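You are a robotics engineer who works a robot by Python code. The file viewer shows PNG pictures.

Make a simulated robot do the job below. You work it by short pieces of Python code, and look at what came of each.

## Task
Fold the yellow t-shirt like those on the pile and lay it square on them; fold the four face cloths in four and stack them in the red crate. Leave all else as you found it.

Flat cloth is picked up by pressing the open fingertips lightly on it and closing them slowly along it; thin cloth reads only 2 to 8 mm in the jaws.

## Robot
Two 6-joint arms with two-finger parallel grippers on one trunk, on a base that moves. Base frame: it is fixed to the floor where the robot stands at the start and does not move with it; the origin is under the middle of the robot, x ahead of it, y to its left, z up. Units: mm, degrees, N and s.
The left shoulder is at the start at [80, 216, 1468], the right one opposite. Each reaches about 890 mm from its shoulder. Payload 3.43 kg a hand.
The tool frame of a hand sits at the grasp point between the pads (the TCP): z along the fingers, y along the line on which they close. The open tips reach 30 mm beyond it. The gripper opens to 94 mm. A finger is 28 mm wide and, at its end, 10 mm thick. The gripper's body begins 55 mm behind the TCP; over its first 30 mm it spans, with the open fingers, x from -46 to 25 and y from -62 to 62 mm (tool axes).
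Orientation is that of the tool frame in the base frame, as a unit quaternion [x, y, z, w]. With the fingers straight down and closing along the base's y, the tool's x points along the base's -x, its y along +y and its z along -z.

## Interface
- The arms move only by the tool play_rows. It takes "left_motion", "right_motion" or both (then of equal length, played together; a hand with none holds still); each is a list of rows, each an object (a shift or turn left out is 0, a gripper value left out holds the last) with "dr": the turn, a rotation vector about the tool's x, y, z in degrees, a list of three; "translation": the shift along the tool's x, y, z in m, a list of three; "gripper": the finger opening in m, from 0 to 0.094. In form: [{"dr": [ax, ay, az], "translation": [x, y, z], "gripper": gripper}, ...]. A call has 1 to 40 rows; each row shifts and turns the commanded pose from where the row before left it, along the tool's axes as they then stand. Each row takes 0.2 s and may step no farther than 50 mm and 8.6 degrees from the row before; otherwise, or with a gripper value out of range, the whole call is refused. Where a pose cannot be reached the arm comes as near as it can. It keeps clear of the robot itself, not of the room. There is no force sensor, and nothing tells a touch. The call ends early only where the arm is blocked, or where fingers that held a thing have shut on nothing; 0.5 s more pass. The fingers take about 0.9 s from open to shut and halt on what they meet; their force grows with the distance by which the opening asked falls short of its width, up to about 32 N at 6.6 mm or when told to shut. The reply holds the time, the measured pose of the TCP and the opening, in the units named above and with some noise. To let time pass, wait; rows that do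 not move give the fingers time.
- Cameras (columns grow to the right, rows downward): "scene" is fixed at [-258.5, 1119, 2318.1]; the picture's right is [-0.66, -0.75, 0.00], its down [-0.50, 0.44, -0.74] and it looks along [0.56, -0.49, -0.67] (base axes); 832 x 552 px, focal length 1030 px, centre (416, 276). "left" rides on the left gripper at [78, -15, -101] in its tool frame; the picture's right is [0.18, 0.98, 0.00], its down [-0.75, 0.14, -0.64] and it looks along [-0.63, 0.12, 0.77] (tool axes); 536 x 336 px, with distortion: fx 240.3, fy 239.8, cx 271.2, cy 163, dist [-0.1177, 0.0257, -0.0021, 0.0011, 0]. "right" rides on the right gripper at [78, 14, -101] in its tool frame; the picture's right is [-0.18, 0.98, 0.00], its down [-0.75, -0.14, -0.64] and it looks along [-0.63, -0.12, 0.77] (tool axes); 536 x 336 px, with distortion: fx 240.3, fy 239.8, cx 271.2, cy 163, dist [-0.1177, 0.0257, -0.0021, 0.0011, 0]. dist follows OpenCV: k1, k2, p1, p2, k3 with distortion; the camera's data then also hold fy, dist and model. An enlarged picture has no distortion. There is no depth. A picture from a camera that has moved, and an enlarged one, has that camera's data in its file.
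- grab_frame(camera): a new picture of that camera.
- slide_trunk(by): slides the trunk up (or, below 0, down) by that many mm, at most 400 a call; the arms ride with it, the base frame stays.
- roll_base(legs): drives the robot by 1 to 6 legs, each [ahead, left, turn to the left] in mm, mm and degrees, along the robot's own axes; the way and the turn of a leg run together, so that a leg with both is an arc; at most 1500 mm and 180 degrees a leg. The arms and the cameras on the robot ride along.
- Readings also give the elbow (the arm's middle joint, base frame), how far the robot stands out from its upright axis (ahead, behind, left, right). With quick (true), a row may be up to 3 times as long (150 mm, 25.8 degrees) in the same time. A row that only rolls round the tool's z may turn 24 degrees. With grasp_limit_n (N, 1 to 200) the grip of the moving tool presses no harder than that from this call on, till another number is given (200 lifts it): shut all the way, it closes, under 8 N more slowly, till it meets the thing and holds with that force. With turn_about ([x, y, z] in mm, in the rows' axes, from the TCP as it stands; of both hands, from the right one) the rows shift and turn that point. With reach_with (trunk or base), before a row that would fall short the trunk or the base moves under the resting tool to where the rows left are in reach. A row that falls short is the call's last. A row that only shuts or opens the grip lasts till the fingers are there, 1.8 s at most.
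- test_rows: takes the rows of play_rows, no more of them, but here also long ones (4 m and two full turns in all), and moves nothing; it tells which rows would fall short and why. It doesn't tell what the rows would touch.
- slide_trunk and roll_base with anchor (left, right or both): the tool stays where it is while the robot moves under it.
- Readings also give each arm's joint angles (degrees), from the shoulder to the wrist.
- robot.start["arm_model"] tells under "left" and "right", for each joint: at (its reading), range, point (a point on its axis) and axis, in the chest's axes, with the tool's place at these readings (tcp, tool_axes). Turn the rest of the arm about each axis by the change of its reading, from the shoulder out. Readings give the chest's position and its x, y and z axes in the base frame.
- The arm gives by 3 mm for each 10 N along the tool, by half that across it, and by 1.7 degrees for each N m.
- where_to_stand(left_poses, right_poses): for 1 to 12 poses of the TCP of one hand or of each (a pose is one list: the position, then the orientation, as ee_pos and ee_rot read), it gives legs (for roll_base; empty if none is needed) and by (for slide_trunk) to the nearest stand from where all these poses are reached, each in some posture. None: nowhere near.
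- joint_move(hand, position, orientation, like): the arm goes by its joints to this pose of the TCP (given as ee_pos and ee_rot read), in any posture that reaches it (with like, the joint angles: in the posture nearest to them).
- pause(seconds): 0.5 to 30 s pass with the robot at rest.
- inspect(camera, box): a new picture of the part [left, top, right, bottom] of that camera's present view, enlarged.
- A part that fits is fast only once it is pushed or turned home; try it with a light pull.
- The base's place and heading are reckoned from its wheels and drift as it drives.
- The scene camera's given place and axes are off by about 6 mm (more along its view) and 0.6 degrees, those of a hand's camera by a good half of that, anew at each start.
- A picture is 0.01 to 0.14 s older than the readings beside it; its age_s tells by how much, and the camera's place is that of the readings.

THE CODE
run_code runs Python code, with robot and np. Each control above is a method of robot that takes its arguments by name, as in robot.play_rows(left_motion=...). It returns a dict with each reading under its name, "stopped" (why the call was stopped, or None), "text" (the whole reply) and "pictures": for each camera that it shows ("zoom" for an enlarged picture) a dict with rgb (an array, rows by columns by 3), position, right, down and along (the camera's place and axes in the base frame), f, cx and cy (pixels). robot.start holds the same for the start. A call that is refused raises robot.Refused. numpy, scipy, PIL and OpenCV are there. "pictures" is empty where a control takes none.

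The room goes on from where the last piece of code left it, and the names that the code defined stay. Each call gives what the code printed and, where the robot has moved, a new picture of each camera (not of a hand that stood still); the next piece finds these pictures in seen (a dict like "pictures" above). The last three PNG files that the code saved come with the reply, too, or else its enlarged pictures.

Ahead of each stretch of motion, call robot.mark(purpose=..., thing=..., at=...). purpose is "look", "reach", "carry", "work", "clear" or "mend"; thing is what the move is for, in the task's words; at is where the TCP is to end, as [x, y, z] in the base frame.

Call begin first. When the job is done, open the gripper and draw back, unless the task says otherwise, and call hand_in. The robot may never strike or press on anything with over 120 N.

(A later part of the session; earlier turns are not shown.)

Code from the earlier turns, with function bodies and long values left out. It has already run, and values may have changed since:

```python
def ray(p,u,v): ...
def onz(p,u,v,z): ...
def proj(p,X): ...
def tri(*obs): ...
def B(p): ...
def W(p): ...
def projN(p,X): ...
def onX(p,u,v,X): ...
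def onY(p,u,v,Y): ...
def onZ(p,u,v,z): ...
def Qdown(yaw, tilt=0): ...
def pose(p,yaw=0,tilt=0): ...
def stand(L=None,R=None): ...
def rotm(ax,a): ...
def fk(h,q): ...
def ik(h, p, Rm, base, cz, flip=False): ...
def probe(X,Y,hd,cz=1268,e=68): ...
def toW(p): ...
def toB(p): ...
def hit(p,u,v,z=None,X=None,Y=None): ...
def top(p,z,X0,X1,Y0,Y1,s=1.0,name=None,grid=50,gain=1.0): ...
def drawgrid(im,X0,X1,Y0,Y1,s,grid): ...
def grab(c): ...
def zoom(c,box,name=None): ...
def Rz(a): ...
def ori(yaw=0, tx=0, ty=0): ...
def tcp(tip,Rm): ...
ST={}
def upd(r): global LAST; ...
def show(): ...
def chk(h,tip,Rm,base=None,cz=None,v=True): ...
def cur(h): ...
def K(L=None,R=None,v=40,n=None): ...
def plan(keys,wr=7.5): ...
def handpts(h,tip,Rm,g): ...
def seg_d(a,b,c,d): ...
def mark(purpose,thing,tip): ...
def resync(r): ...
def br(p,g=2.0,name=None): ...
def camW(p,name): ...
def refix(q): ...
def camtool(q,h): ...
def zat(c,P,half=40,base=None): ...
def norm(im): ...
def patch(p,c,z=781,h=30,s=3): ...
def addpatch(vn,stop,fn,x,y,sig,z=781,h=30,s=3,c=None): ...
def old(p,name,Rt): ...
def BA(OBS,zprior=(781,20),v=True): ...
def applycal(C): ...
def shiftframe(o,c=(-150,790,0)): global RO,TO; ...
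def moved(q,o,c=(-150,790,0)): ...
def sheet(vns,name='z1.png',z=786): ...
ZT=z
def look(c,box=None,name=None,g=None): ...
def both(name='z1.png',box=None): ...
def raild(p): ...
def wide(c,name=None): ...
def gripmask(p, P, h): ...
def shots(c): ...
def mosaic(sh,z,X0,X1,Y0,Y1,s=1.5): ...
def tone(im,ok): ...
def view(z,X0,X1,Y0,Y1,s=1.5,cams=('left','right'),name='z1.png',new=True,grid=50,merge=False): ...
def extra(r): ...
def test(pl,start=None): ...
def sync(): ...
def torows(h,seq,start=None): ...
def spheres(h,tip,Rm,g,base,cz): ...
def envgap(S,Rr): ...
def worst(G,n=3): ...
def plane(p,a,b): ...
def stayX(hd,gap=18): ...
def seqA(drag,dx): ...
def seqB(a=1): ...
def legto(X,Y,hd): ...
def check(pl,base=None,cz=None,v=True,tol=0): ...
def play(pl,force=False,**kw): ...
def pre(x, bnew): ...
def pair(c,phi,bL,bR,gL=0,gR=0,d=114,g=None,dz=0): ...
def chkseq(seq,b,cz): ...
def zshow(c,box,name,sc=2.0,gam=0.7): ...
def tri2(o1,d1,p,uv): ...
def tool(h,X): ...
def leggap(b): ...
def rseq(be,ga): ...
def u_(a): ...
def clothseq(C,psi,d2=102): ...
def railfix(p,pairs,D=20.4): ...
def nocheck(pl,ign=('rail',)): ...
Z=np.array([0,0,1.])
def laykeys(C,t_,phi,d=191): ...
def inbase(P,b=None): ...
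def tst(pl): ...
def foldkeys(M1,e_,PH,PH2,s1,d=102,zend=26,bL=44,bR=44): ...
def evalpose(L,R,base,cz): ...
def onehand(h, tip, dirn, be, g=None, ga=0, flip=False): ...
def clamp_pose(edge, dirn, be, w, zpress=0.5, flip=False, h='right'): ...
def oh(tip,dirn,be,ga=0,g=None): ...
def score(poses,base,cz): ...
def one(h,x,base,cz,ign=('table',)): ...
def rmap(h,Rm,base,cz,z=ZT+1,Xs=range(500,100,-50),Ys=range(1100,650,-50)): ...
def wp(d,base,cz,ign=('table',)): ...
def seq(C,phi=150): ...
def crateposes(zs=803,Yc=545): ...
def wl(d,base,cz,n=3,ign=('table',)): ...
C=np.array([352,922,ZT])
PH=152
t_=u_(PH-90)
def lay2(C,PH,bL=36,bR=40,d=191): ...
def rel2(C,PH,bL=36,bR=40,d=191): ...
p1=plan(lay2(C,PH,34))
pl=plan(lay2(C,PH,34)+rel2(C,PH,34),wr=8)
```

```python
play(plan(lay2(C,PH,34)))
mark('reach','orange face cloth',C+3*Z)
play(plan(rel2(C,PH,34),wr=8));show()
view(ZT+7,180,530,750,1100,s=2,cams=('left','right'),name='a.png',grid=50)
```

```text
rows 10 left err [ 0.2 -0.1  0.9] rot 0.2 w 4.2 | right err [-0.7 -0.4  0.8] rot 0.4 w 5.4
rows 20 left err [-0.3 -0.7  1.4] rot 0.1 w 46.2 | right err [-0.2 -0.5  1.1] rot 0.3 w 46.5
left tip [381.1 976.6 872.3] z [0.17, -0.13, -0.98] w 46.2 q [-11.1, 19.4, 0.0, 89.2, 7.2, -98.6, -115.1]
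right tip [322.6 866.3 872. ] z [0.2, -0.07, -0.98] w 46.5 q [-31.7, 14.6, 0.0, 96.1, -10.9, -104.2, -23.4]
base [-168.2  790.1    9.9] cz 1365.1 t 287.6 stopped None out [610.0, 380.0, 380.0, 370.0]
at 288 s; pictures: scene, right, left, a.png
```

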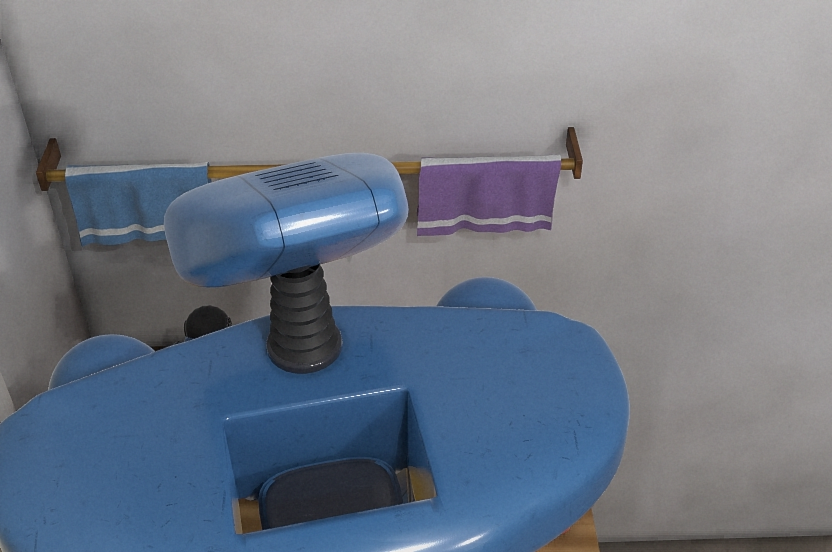

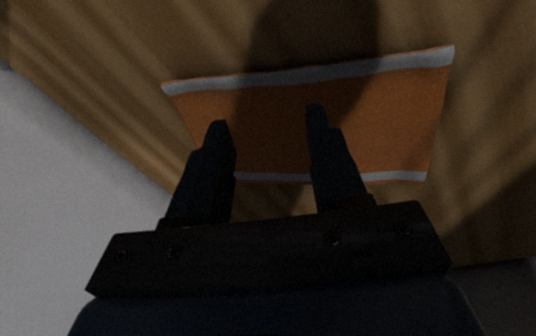

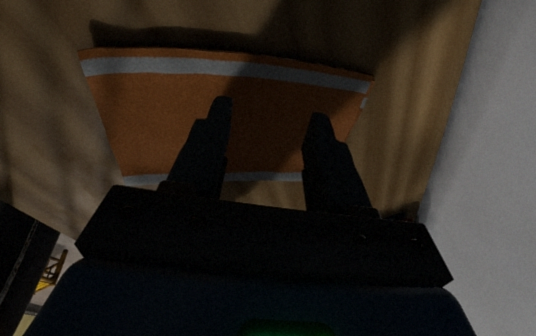

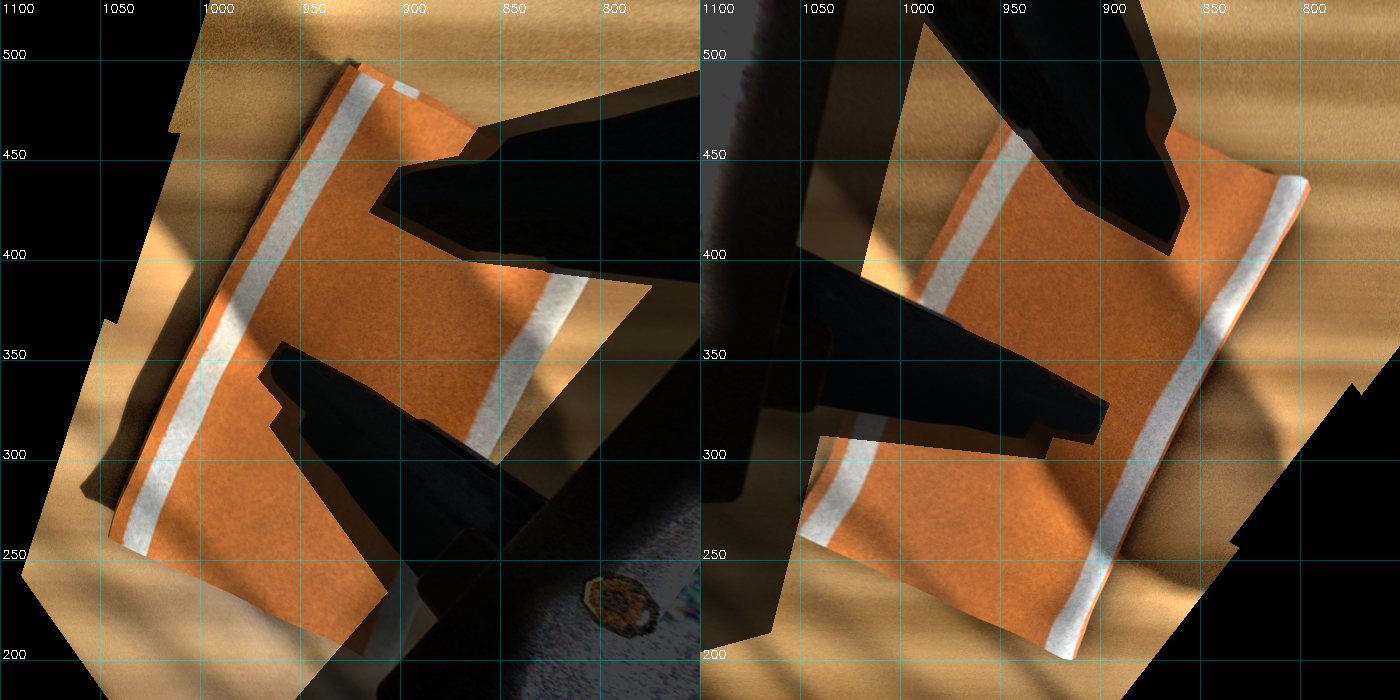

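```python
M=np.array([346.8,914,ZT]);P2=64
pl=plan([K(**pair(M+28*Z,P2,3,3,-2,2,d=103,g=48),n=3),K(**pair(M+8*Z,P2,0,0,-2,2,d=102,g=50),n=2),K(**pair(M+2.8*Z,P2,0,0,-2,2,d=102,g=50),n=2)])
check(pl)
play(pl,force=True);show()
both('a.png',[70,20,470,220])
view(ZT+7,180,530,750,1100,s=2,cams=('left','right'),name='b.png',grid=50)
```

```text
rows 7 [('arms', (11, 3)), ('rlim', (42, 0)), ('rstay', (51, 0)), ('llim', (55, 0)), ('rbody', (81, 0))] issues 0 []
rows 7 left err [ 0.4 -0.9  3.7] rot 0.4 w 49.8 | right err [ 0.2 -0.3  2.9] rot 0.4 w 50.4
left tip [369.7 959.1 787.4] z [-0.01, -0.03, -1.0] w 49.8 q [-15.7, 24.5, 0.0, 66.9, 1.7, -92.0, -110.2]
right tip [324.8 867.9 786.6] z [0.02, 0.03, -1.0] w 50.4 q [-25.8, 16.9, 0.0, 78.3, 1.0, -93.3, -27.9]
base [-169.4  789.8    9.9] cz 1365.3 t 289.3 stopped None out [620.0, 380.0, 380.0, 370.0]
at 289 s; pictures: scene, right, left, a.png, b.png
```

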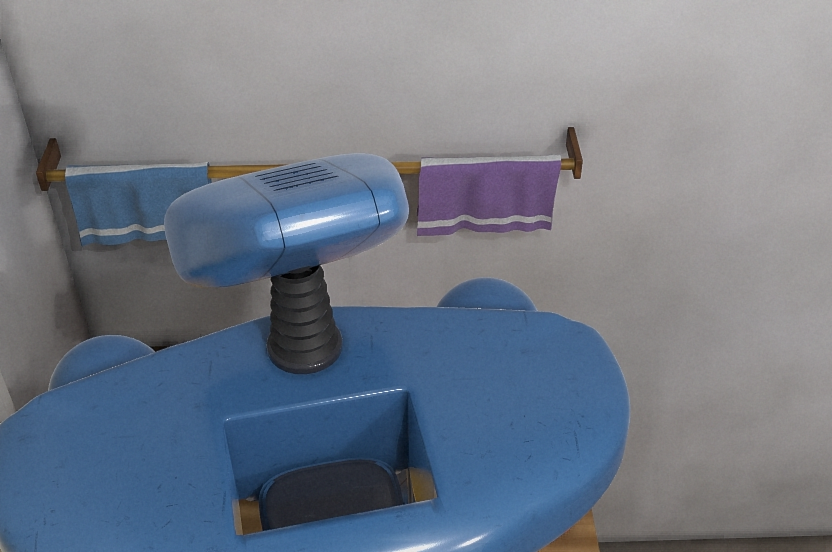

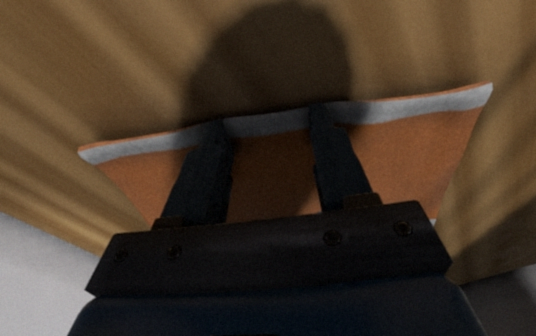

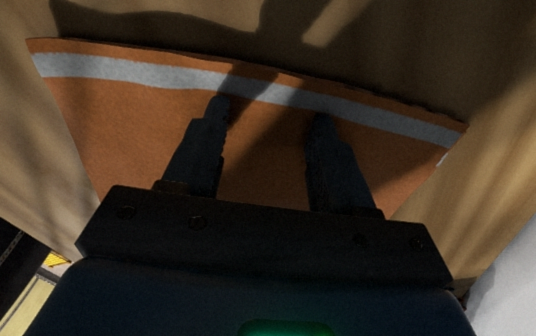

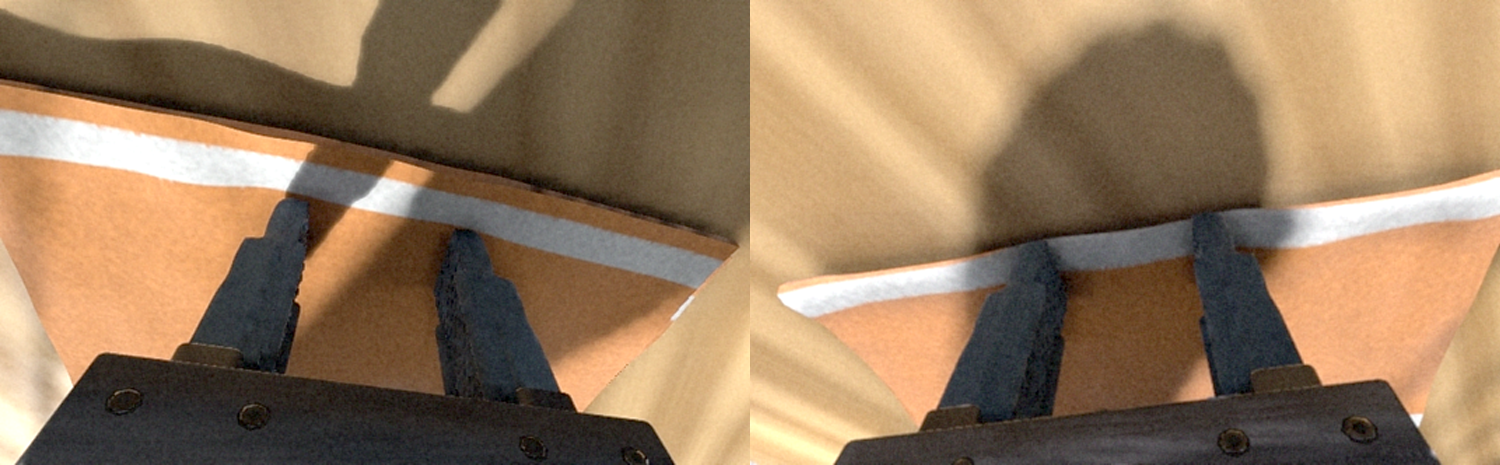

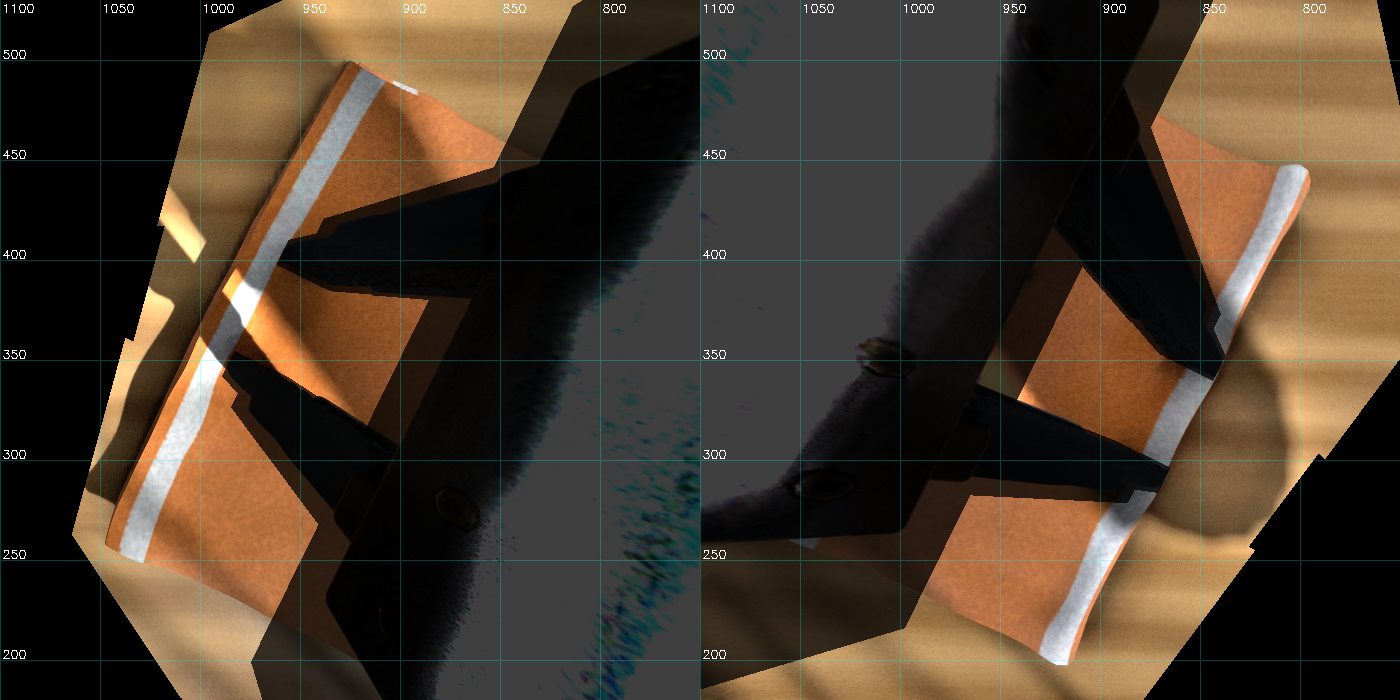

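```python
pl=plan([K(**pair(M+2.6*Z,P2,0,0,-2,2,d=102,g=0),n=9)])
play(pl,force=True);show()
both('a.png',[120,20,420,200])
```

```text
rows 9 left err [ 0.5 -1.2  3.8] rot 0.3 w 10.5 | right err [ 0.7 -0.1  3.7] rot 0.5 w 10.5
left tip [369.7 958.6 787.3] z [-0.01, -0.03, -1.0] w 10.5 q [-15.7, 24.4, 0.0, 67.1, 1.9, -92.0, -110.4]
right tip [325.2 868.2 787.2] z [0.02, 0.04, -1.0] w 10.5 q [-25.8, 16.8, 0.0, 78.5, 1.0, -93.3, -27.9]
base [-168.9  789.9    9.9] cz 1365.1 t 293.8 stopped None out [620.0, 380.0, 380.0, 370.0]
at 294 s; pictures: scene, right, left, a.png
```

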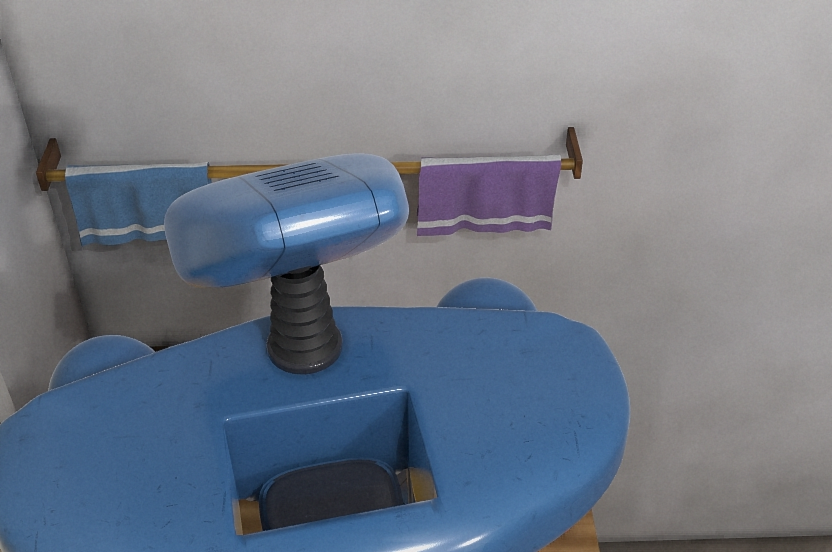

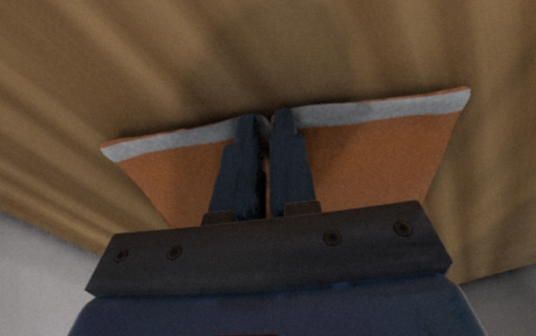

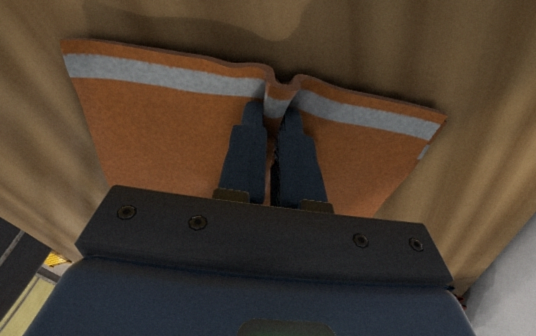

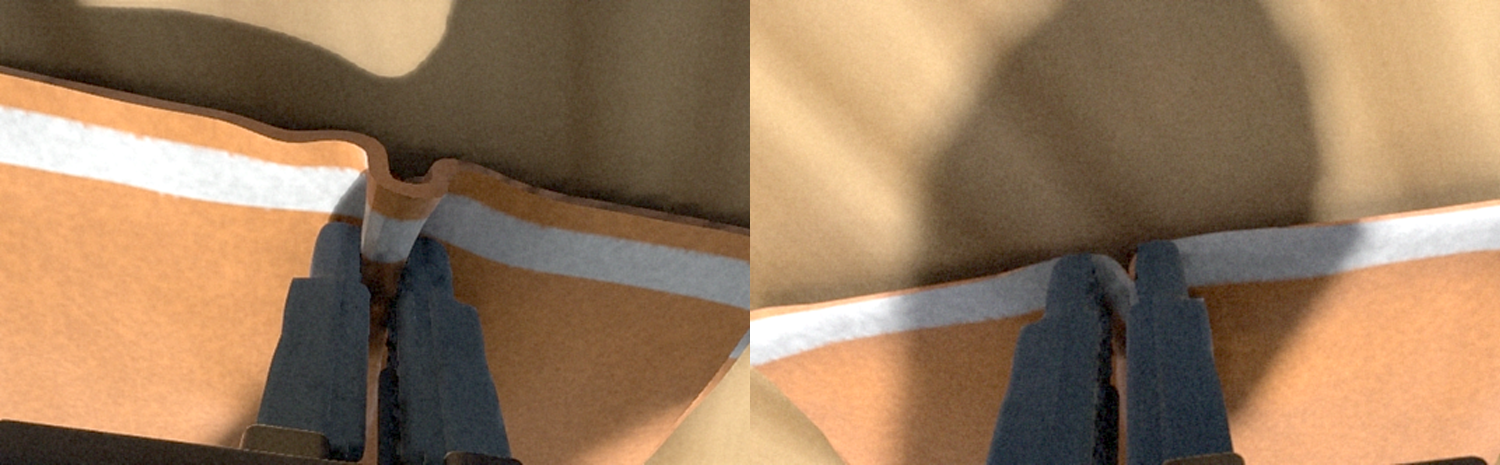

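```python
def legs2(pts):
    b0=ST['base'];L=[];gm=1e9
    for p in pts:
        l=legto(*p);L.append(l);b=np.array(ST['base'],float)
        for s in np.linspace(0,1,25):
            th=np.radians(l[2]*s)
            V=np.eye(2) if abs(th)<1e-3 else np.array([[np.sin(th),-(1-np.cos(th))],[1-np.cos(th),np.sin(th)]])/th
            d=Rz(b[2])[:2,:2]@V@(np.array(l[:2])*s);bb=(b[0]+d[0],b[1]+d[1],b[2]+l[2]*s);gm=min(gm,leggap(bb))
        ST['base']=np.array(p,float)
    ST['base']=b0;return L,gm
def prep(d,bn): return dict(L=pre(d['L'],bn),R=pre(d['R'],bn))
bn=(-248,560,0)
lg,gm=legs2([(-248,735,0),bn]);print(lg,gm,leggap(bn))
tgt=pair([292,560,1000],90,30,30,-2,2,d=102)
mark('work','orange face cloth',M+140*Z)
pl=plan([K(**pair(M+25*Z,P2,2,2,-2,2,d=102),n=2),K(**pair(M+[0,0,85],P2+5,13,13,-2,2,d=102),n=3),K(**pair(M+[6,-5,150],P2+20,26,26,-2,2,d=102),n=3),K(**prep(tgt,bn),n=3)])
check(pl)
play(pl);show()
both('a.png',[110,0,430,200])
```

```text
[[-83.63753200938096, -47.90512170735246, -9.91908488737674], [0.0, -175.0, 0.0]] 33.0 33.0
rows 11 [('arms', (9, 6)), ('llim', (36, 10)), ('rlim', (36, 10)), ('rstay', (45, 7)), ('lbody', (60, 7))] issues 0 []
rows 11 left err [ 0.2 -0.6  0.9] rot 0.2 w 9.9 | right err [-0.2  0.1  1.2] rot 0.2 w 8.1
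left tip [ 354.4  932.5 1000.9] z [0.5, 0.05, -0.87] w 9.9 q [-24.8, 12.7, 0.0, 119.3, -10.6, -103.4, -70.4]
right tip [ 371.7  832.9 1001.3] z [0.49, 0.12, -0.86] w 8.1 q [-24.7, 12.4, 0.0, 119.6, -10.6, -103.2, -70.4]
base [-167.7  790.6    9.9] cz 1365.1 t 296.6 stopped None out [550.0, 380.0, 380.0, 370.0]
at 298 s; pictures: scene, right, left, a.png
```

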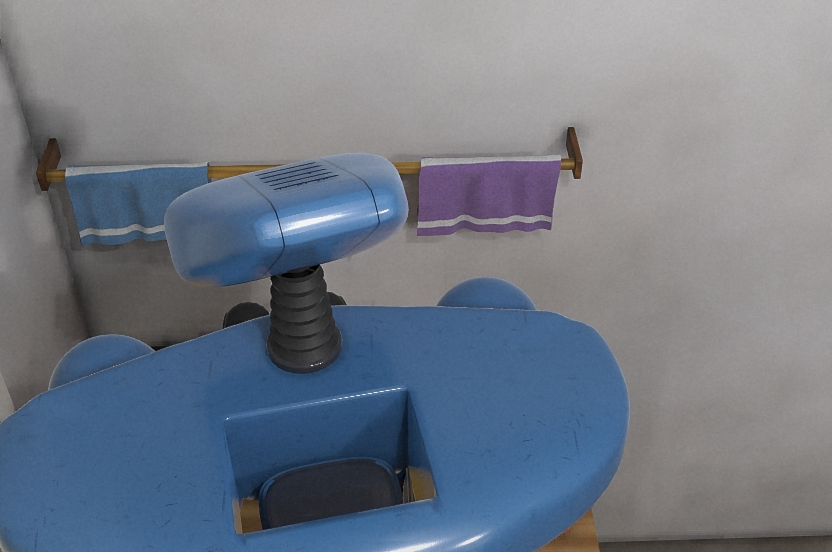

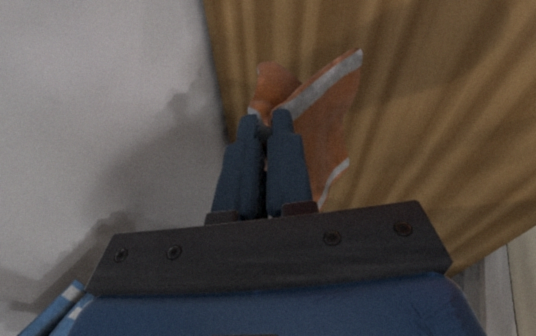

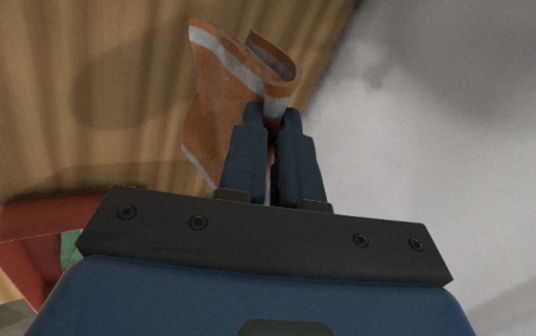

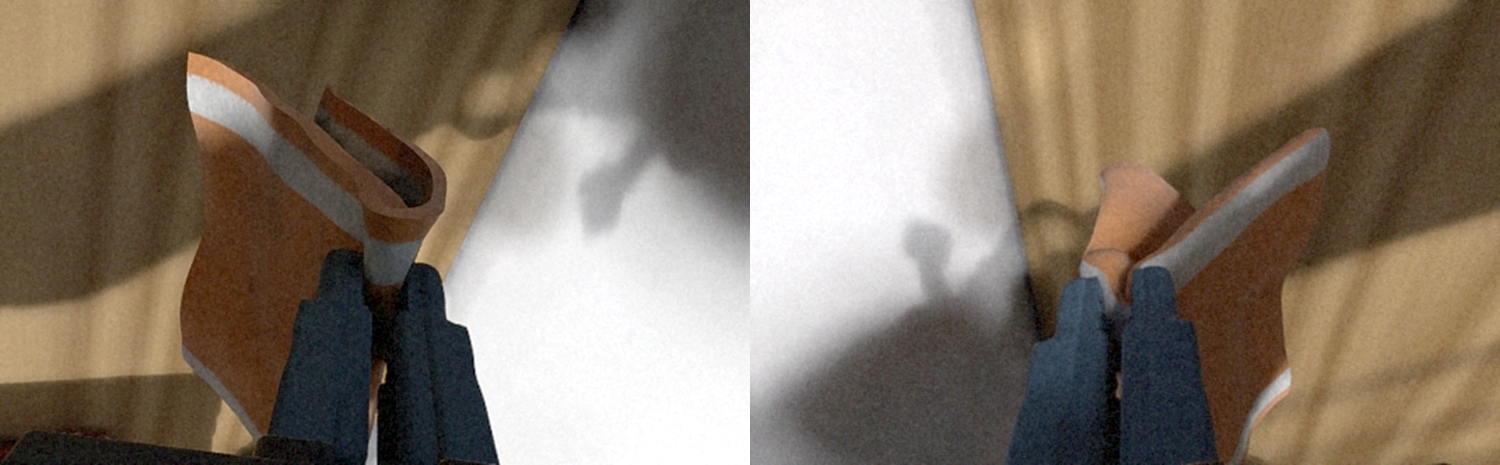

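```python
mark('carry','orange face cloth',[195,548,822])
r=robot.roll_base(legs=lg);resync(r);show()
qL=zshow('left',[110,0,430,200],'a.png',sc=1.6);qR=zshow('right',[110,0,430,200],'b.png',sc=1.6)
view(800,90,380,370,700,s=2.1,cams=('left','right'),name='c.png',grid=50)
```

```text
left tip [ 293.1  612.6 1000.6] z [0.5, -0.04, -0.86] w 9.9 q [-24.7, 12.5, 0.0, 119.4, -10.5, -103.2, -70.3]
right tip [ 291.7  511.3 1000.8] z [0.5, 0.03, -0.86] w 8.1 q [-24.7, 12.4, 0.0, 119.6, -10.6, -103.1, -70.5]
base [-246.2  569.    -0.6] cz 1365.1 t 300.8 stopped None out [550.0, 400.0, 360.0, 310.0]
at 302 s; pictures: scene, right, left, a.png, b.png, c.png
```

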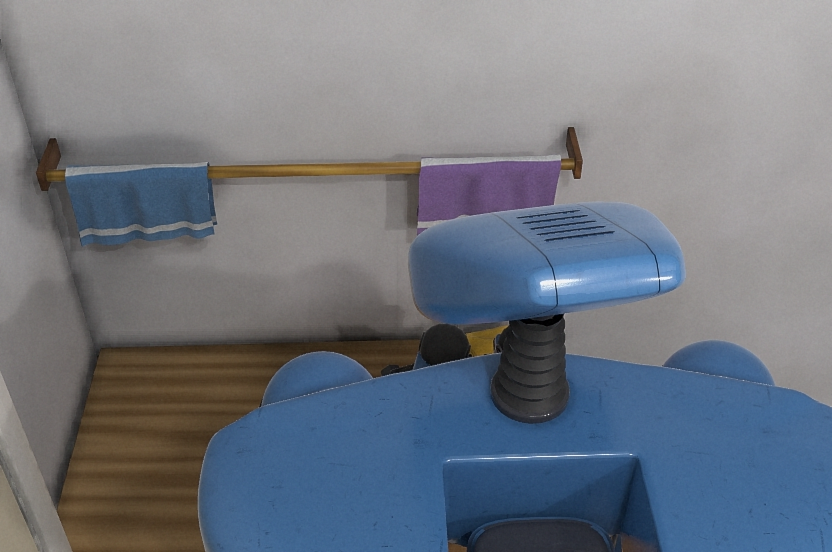

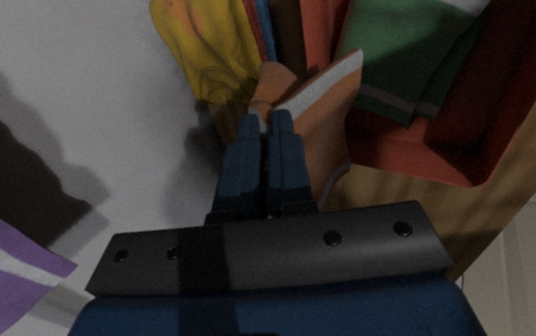

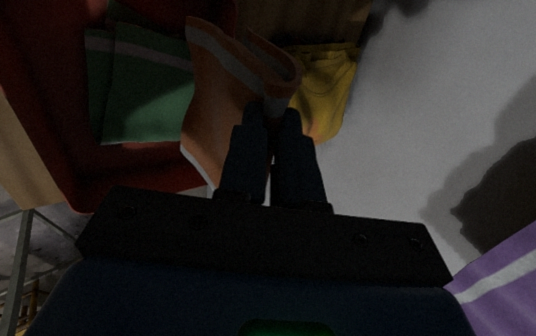

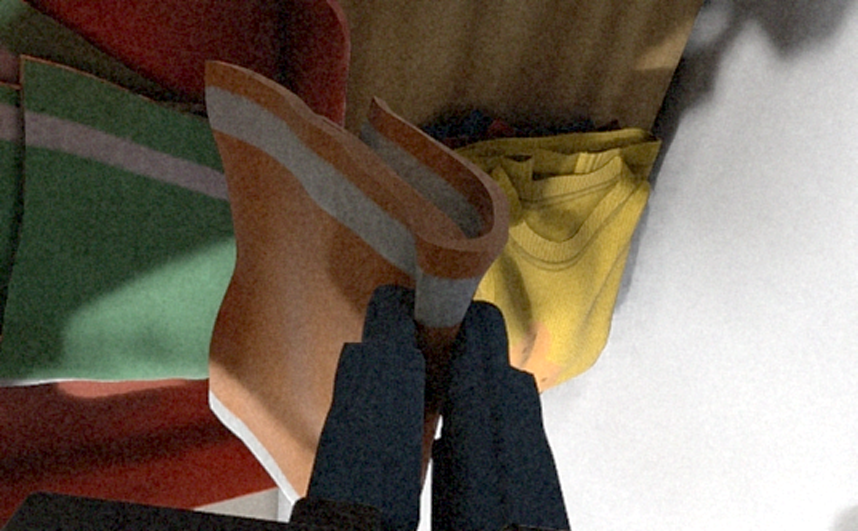

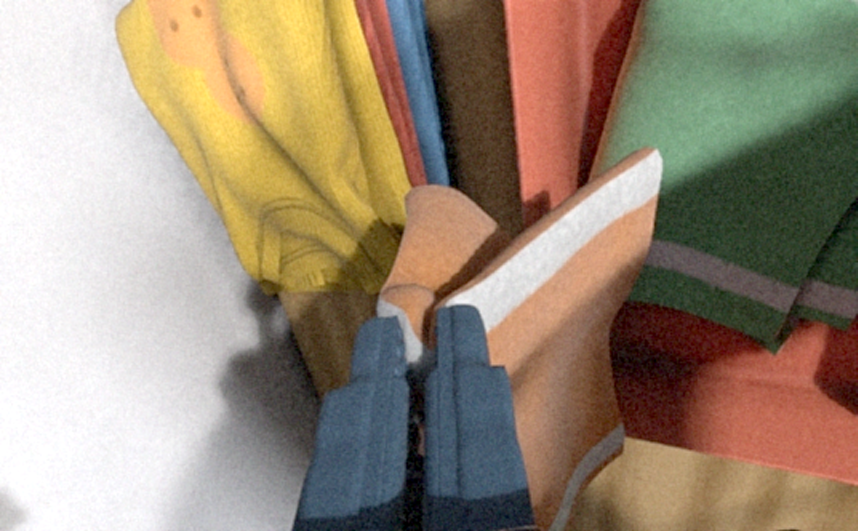

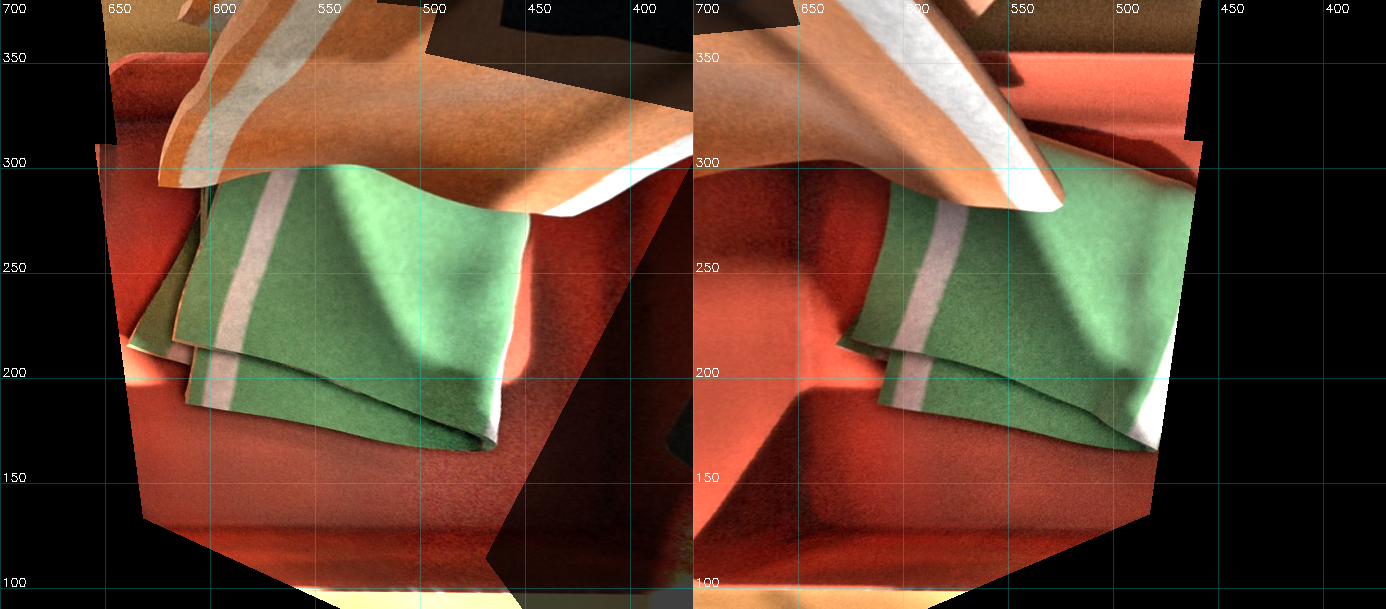

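```python
print('near spine',tri((qL,210,397),(qR,660,155)))
print('near bump',tri((qL,237,250),(qR,610,340)))
zb=893
for nm,q,uv in [('near open',qL,(206,61)),('far open',qL,(374,97)),('far spine',qR,(413,188)),('far edge',qR,(497,228)),('far bulge',qL,(508,205)),('near open R',qR,(624,428))]:
    print(nm,[np.round(hit(q,*uv,z=z)).tolist() for z in (885,900,915)])
print('green',tri((qL,20,56),(qR,777,352)))
print(hit(qL,345,30,z=849),hit(qR,505,5,z=849),hit(qR,520,200,z=849),hit(qR,850,485,z=849),hit(qL,700,5,z=ZT))
```

```text
near spine (array([262.2, 499.2, 880.1]), [0.9, 0.9])
near bump (array([277.4, 575.4, 885. ]), [1.9, 1.9])
near open [[268.0, 640.0, 885.0], [265.0, 644.0, 900.0], [261.0, 647.0, 915.0]]
far open [[328.0, 634.0, 885.0], [321.0, 637.0, 900.0], [313.0, 641.0, 915.0]]
far spine [[367.0, 508.0, 885.0], [356.0, 502.0, 900.0], [346.0, 496.0, 915.0]]
far edge [[328.0, 525.0, 885.0], [320.0, 518.0, 900.0], [312.0, 511.0, 915.0]]
far bulge [[406.0, 591.0, 885.0], [393.0, 598.0, 900.0], [380.0, 604.0, 915.0]]
near open R [[272.0, 627.0, 885.0], [268.0, 613.0, 900.0], [264.0, 599.0, 915.0]]
green (array([216.7, 620.7, 813.5]), [1.3, 1.3])
[330.6 647.6 849. ] [331.2 452.3 849. ] [333.3 528.1 849. ] [171.1 669.4 849. ] [611.1 676.1 780.9]
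at 302 s; pictures: none, as the robot has not moved
```

```python
def cratekeys(zs,Xf=192,Yf=541,ph=84,d=102):
    t=u_(ph-90);F=np.array([Xf,Yf,zs])
    return [K(**pair(F+114*t+160*Z,ph+2,41,41,-2,2,d=d),n=3),K(**pair(F+110*t+120*Z,ph,43,43,-2,2,d=d),n=3),K(**pair(F+53*t+72*Z,ph,38,38,-2,2,d=d),n=4),K(**pair(F+15*t+36*Z,ph,31,31,-2,2,d=d),n=3),K(**pair(F+18*Z,ph,26,26,-2,2,d=d),n=3)]
k=cratekeys(806)
pl=plan(k);print(check(pl))
```

```text
rows 16 [('arms', (9, 2)), ('lbody', (12, 6)), ('rcrate', (13, 15)), ('rbody', (18, 3)), ('lcrate', (24, 15))] issues 0 []
[]
at 302 s; pictures: none, as the robot has not moved
```

```python
play(pl if False else {h:pl[h][:8] for h in pl});show()
both('a.png',[110,0,430,200])
```

```text
rows 8 left err [-0.7 -2.7  0.8] rot 0.2 w 9.3 | right err [-1.8 -2.2  0. ] rot 0.1 w 8.1
left tip [283.7 579.9 902.6] z [0.64, -0.1, -0.76] w 9.3 q [-30.1, -0.2, 0.0, 110.9, -14.8, -72.7, -65.8]
right tip [270.9 479.  901.7] z [0.65, -0.04, -0.76] w 8.1 q [-26.3, -4.2, 0.0, 115.2, -19.0, -75.0, -59.3]
base [-247.8  565.2   -0.6] cz 1365.1 t 304.1 stopped None out [540.0, 400.0, 360.0, 310.0]
at 304 s; pictures: scene, right, left, a.png
```

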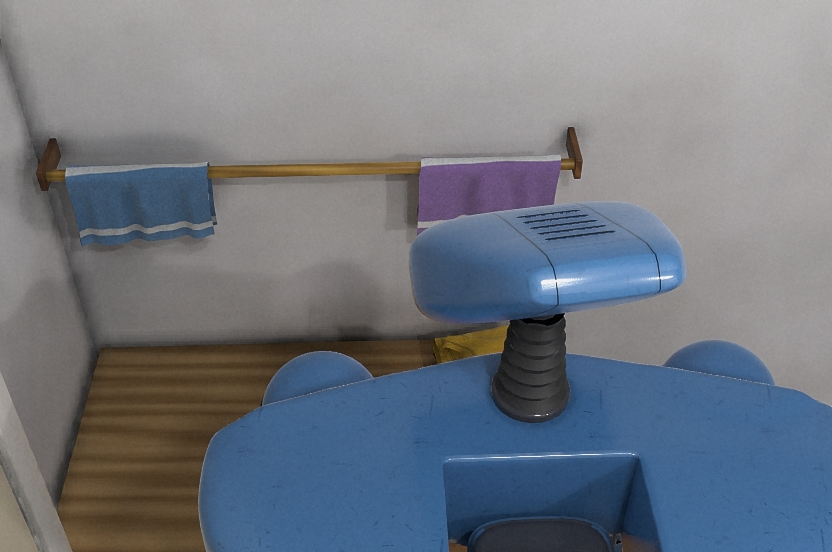

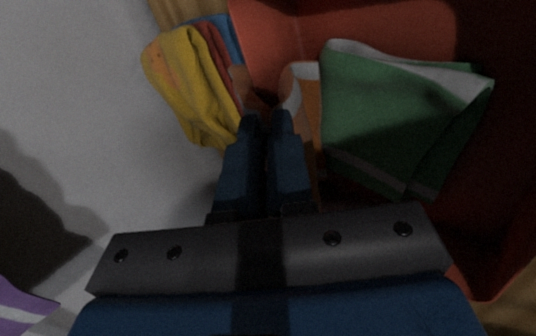

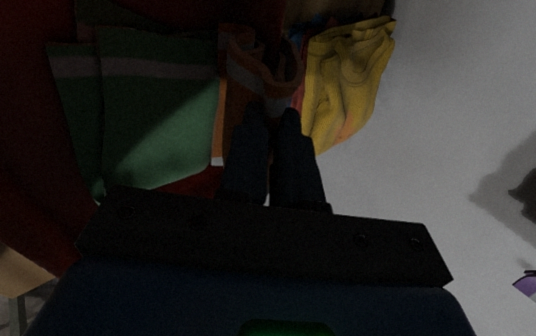

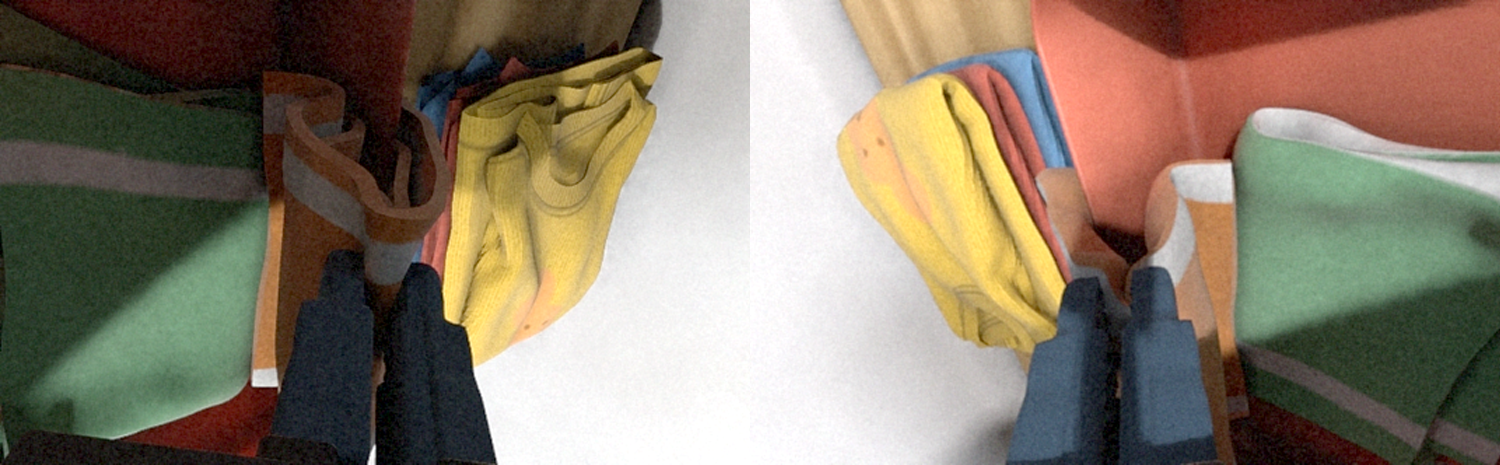

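```python
qL=zshow('left',[190,5,330,185],'a.png',sc=2.2,gam=0.55);qR=zshow('right',[210,40,350,220],'b.png',sc=2.2,gam=0.6)
print(qL['rgb'].shape,qL['position'],qR['position'])
```

```text
(730, 1179, 3) [199.6 669.5 990.4] [168.3 405.  987.1]
at 304 s; pictures: a.png, b.png
```

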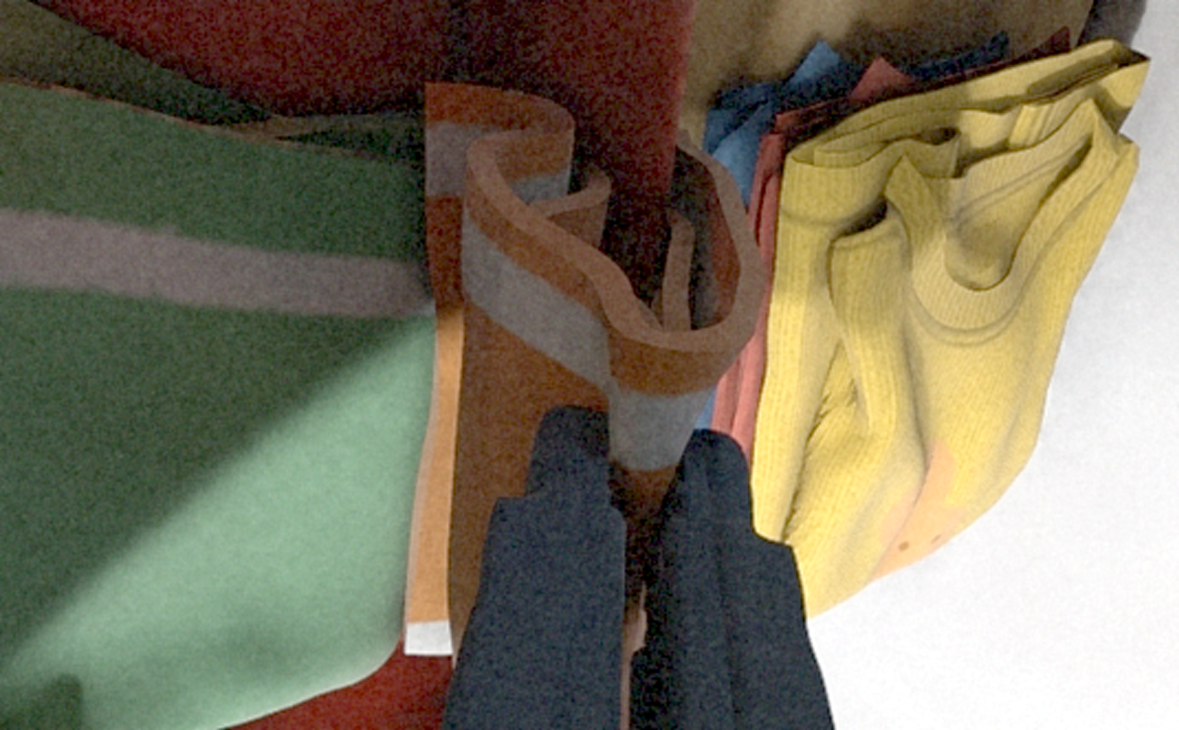

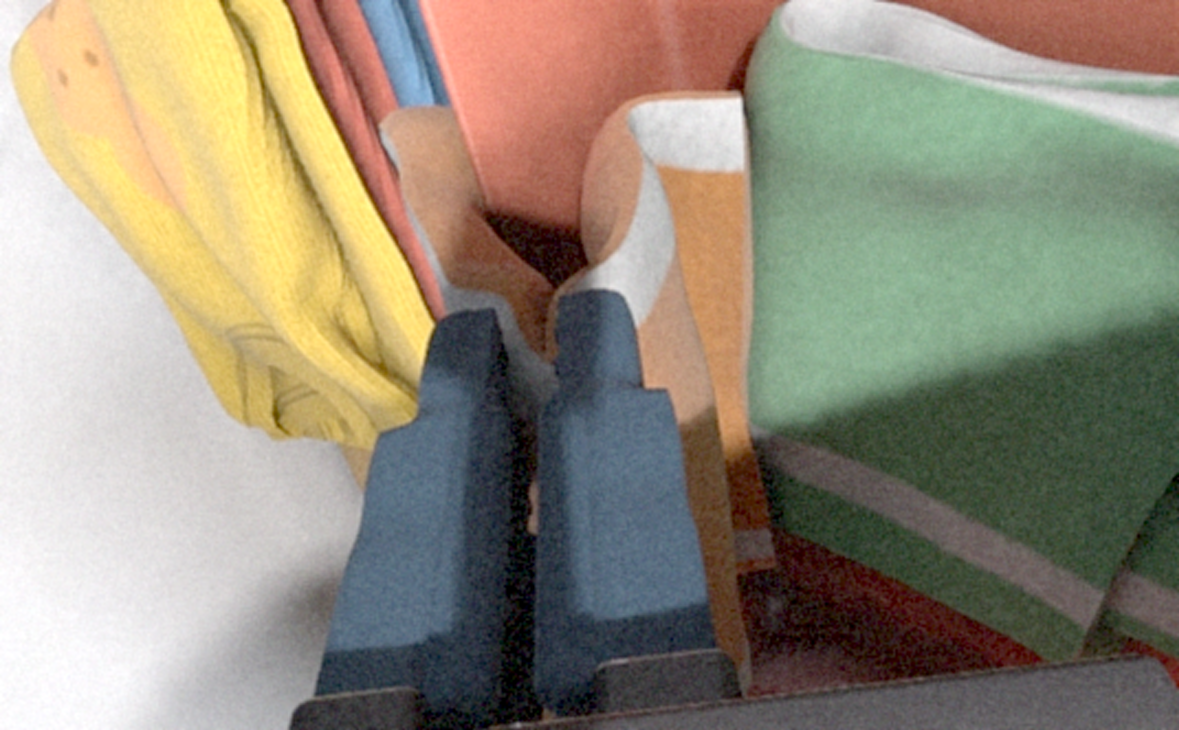

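```python
print('spine end',tri((qL,405,652),(qR,744,95)))
print('open end',tri((qL,427,83),(qR,774,567)))
print('open stripe',tri((qL,427,123),(qR,773,556)))
print('green stripe at fold',tri((qL,430,318),(qR,752,430)))
for nm,q,uv in [('L knee',qL,(470,160)),('L toe',qL,(572,125)),('L far end',qL,(680,135)),('L far bulge',qL,(765,270))]:
    print(nm,[np.round(hit(q,*uv,Y=y)).tolist() for y in (608,615)])
for nm,q,uv in [('R knee',qR,(610,115)),('R far end',qR,(385,120)),('R far end2',qR,(445,108)),('green',qR,(780,20))]:
    print(nm,[np.round(hit(q,*uv,Y=y)).tolist() for y in (455,465)])
```

```text
spine end (array([285.4, 465.7, 815.8]), [0.3, 0.3])
open end (array([303.4, 612.9, 810.6]), [0.1, 0.1])
open stripe (array([302. , 606.3, 812.1]), [0.0, 0.0])
green stripe at fold (array([304.4, 562.2, 807. ]), [0.6, 0.6])
L knee [[297.0, 608.0, 836.0], [286.0, 615.0, 854.0]]
L toe [[327.0, 608.0, 827.0], [313.0, 615.0, 845.0]]
L far end [[346.0, 608.0, 839.0], [330.0, 615.0, 856.0]]
L far bulge [[316.0, 608.0, 894.0], [303.0, 615.0, 905.0]]
R knee [[289.0, 455.0, 853.0], [313.0, 465.0, 826.0]]
R far end [[359.0, 455.0, 851.0], [397.0, 465.0, 823.0]]
R far end2 [[344.0, 455.0, 845.0], [379.0, 465.0, 816.0]]
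green [[281.0, 455.0, 805.0], [304.0, 465.0, 768.0]]
at 304 s; pictures: none, as the robot has not moved
```

```python
E=np.array([294,528.5,813.]);ph=84;tt=u_(ph-90)
def arc(E,ph,a,r): return E-u_(ph-90)*r*np.sin(np.radians(a))+r*np.cos(np.radians(a))*Z
mark('carry','orange face cloth',[186,540,829])
pl=plan([K(**pair(arc(E,ph,26,120),ph,36,36,-2,2,d=102),n=3),K(**pair(arc(E,ph,48,118),ph,31,31,-2,2,d=102),n=3)])
check(pl);play(pl);show()
qL=zshow('left',[190,5,330,185],'a.png',sc=1.6,gam=0.55);qR=zshow('right',[210,40,350,220],'b.png',sc=1.6,gam=0.6)
```

```text
rows 6 [('arms', (10, 5)), ('lbody', (19, 0)), ('rbody', (31, 0)), ('lstay', (57, 5)), ('rcrate', (59, 5))] issues 0 []
rows 6 left err [-0.5 -2.6  0.2] rot 0.5 w 9.0 | right err [-0.9 -1.8 -0.3] rot 0.3 w 7.8
left tip [211.7 586.  892.2] z [0.51, -0.08, -0.86] w 9.0 q [-33.7, -5.2, 0.0, 118.6, -12.9, -84.9, -63.9]
right tip [200.7 485.1 891.8] z [0.52, -0.02, -0.85] w 7.8 q [-30.4, -9.1, 0.0, 122.3, -16.2, -86.1, -56.9]
base [-247.3  565.1   -0.6] cz 1365.1 t 305.9 stopped None out [470.0, 400.0, 360.0, 310.0]
at 306 s; pictures: scene, right, left, a.png, b.png
```

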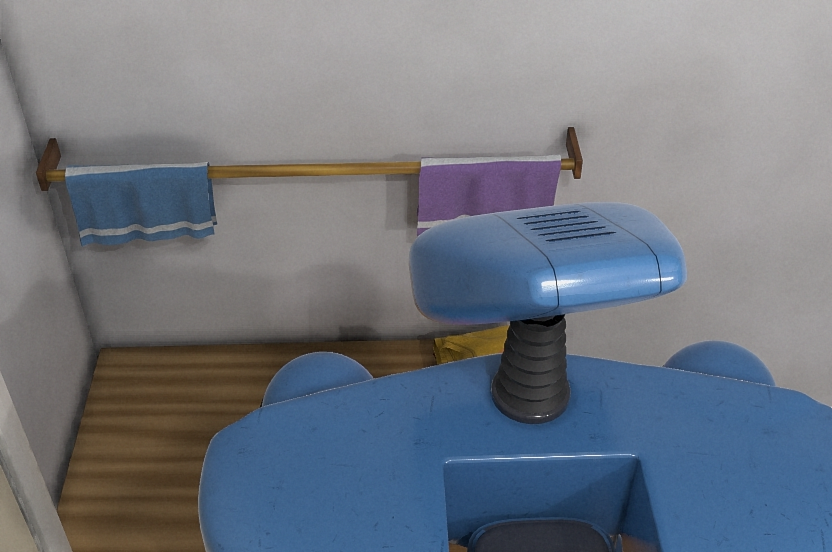

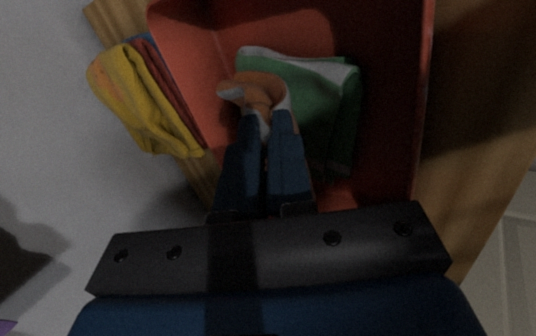

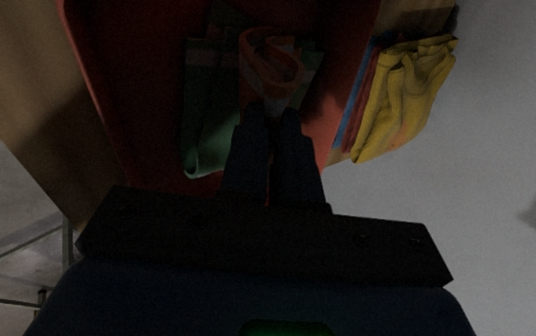

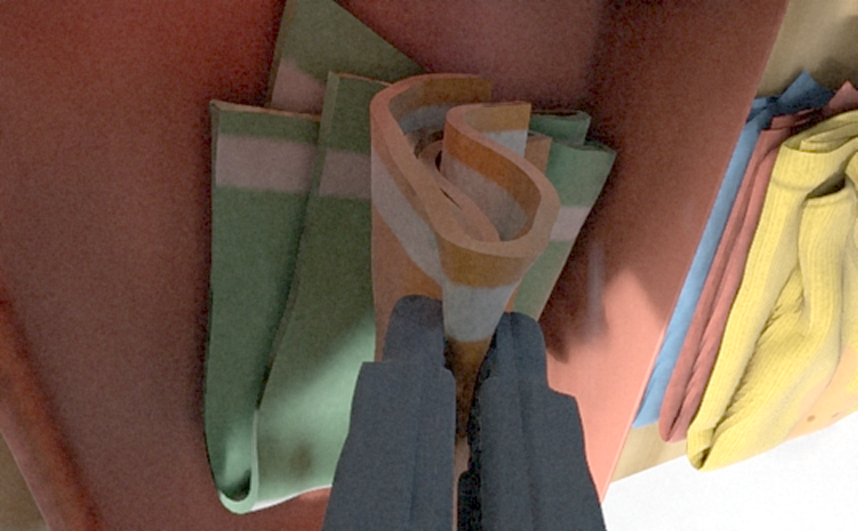

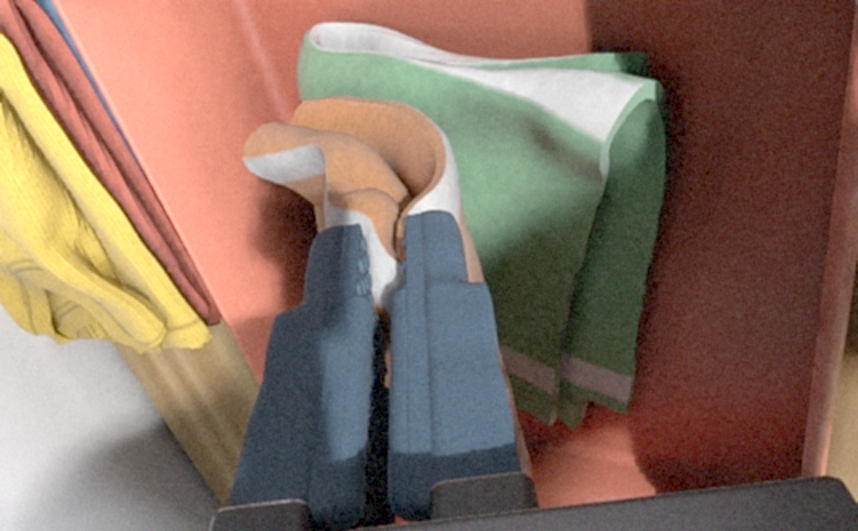

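```python
for nm,q,uv in [('near end open',qL,(492,76)),('top end open',qL,(530,102)),('inner',qL,(550,138)),('near spine end',qR,(302,102)),('top spine end',qR,(245,160))]:
    print(nm,[np.round(hit(q,*uv,z=z)).tolist() for z in (808,816,826,836)])
print('g3',tri((qL,211,100),(qR,627,411)),'g4',tri((qL,329,72),(qR,553,424)),'gsp',tri((qL,238,512),(qR,660,85)))
```

```text
near end open [[269.0, 618.0, 808.0], [264.0, 620.0, 816.0], [257.0, 623.0, 826.0], [250.0, 626.0, 836.0]]
top end open [[285.0, 610.0, 808.0], [279.0, 613.0, 816.0], [271.0, 616.0, 826.0], [264.0, 619.0, 836.0]]
inner [[296.0, 598.0, 808.0], [289.0, 601.0, 816.0], [281.0, 605.0, 826.0], [273.0, 609.0, 836.0]]
near spine end [[291.0, 475.0, 808.0], [283.0, 472.0, 816.0], [274.0, 468.0, 826.0], [264.0, 465.0, 836.0]]
top spine end [[334.0, 496.0, 808.0], [324.0, 492.0, 816.0], [312.0, 487.0, 826.0], [300.0, 483.0, 836.0]]
g3 (array([188.5, 613. , 799.6]), [0.6, 0.6]) g4 (array([218.3, 620.5, 807.5]), [0.5, 0.5]) gsp (array([168.1, 476.9, 816.2]), [3.8, 3.8])
at 306 s; pictures: none, as the robot has not moved
```

```python
E=np.array([313,529,810.]);ph=84
def laycr(E,ph,d=102):
    return [K(**pair(arc(E,ph,a,r),ph,b,b,-2,2,d=d),n=n) for a,r,b,n in [(5,121,46,2),(17,114,43,2),(32,106,38,2),(48,102,33,2),(65,105,29,2),(81,112,25,3)]]
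mark('mend','orange face cloth',arc(E,ph,81,112))
k=[K(**pair(arc(E,ph,36,150),ph,39,39,-2,2,d=102),n=3),K(**pair(arc(E,ph,7,142),ph,46,46,-2,2,d=102),n=3)]+laycr(E,ph)
pl=plan(k);check(pl)
play({h:pl[h][:14] for h in pl});show()
qL=zshow('left',[190,5,330,185],'a.png',sc=1.6,gam=0.55);qR=zshow('right',[210,40,350,220],'b.png',sc=1.6,gam=0.6)
```

```text
rows 19 [('arms', (9, 3)), ('lbody', (13, 6)), ('rbody', (24, 6)), ('rcrate', (26, 18)), ('lcrate', (32, 18))] issues 0 []
rows 14 left err [-0.5 -2.5  0.3] rot 0.6 w 8.4 | right err [-0.5 -2.1 -0.5] rot 0.4 w 7.8
left tip [242.5 585.2 878.6] z [0.54, -0.08, -0.84] w 8.4 q [-31.3, -2.8, 0.0, 112.9, -12.5, -79.2, -65.5]
right tip [231.9 484.1 877.8] z [0.55, -0.03, -0.84] w 7.8 q [-28.1, -6.6, 0.0, 116.5, -16.3, -80.7, -57.8]
base [-246.9  565.1   -0.6] cz 1365.1 t 309.2 stopped None out [500.0, 400.0, 360.0, 310.0]
at 309 s; pictures: scene, right, left, a.png, b.png
```

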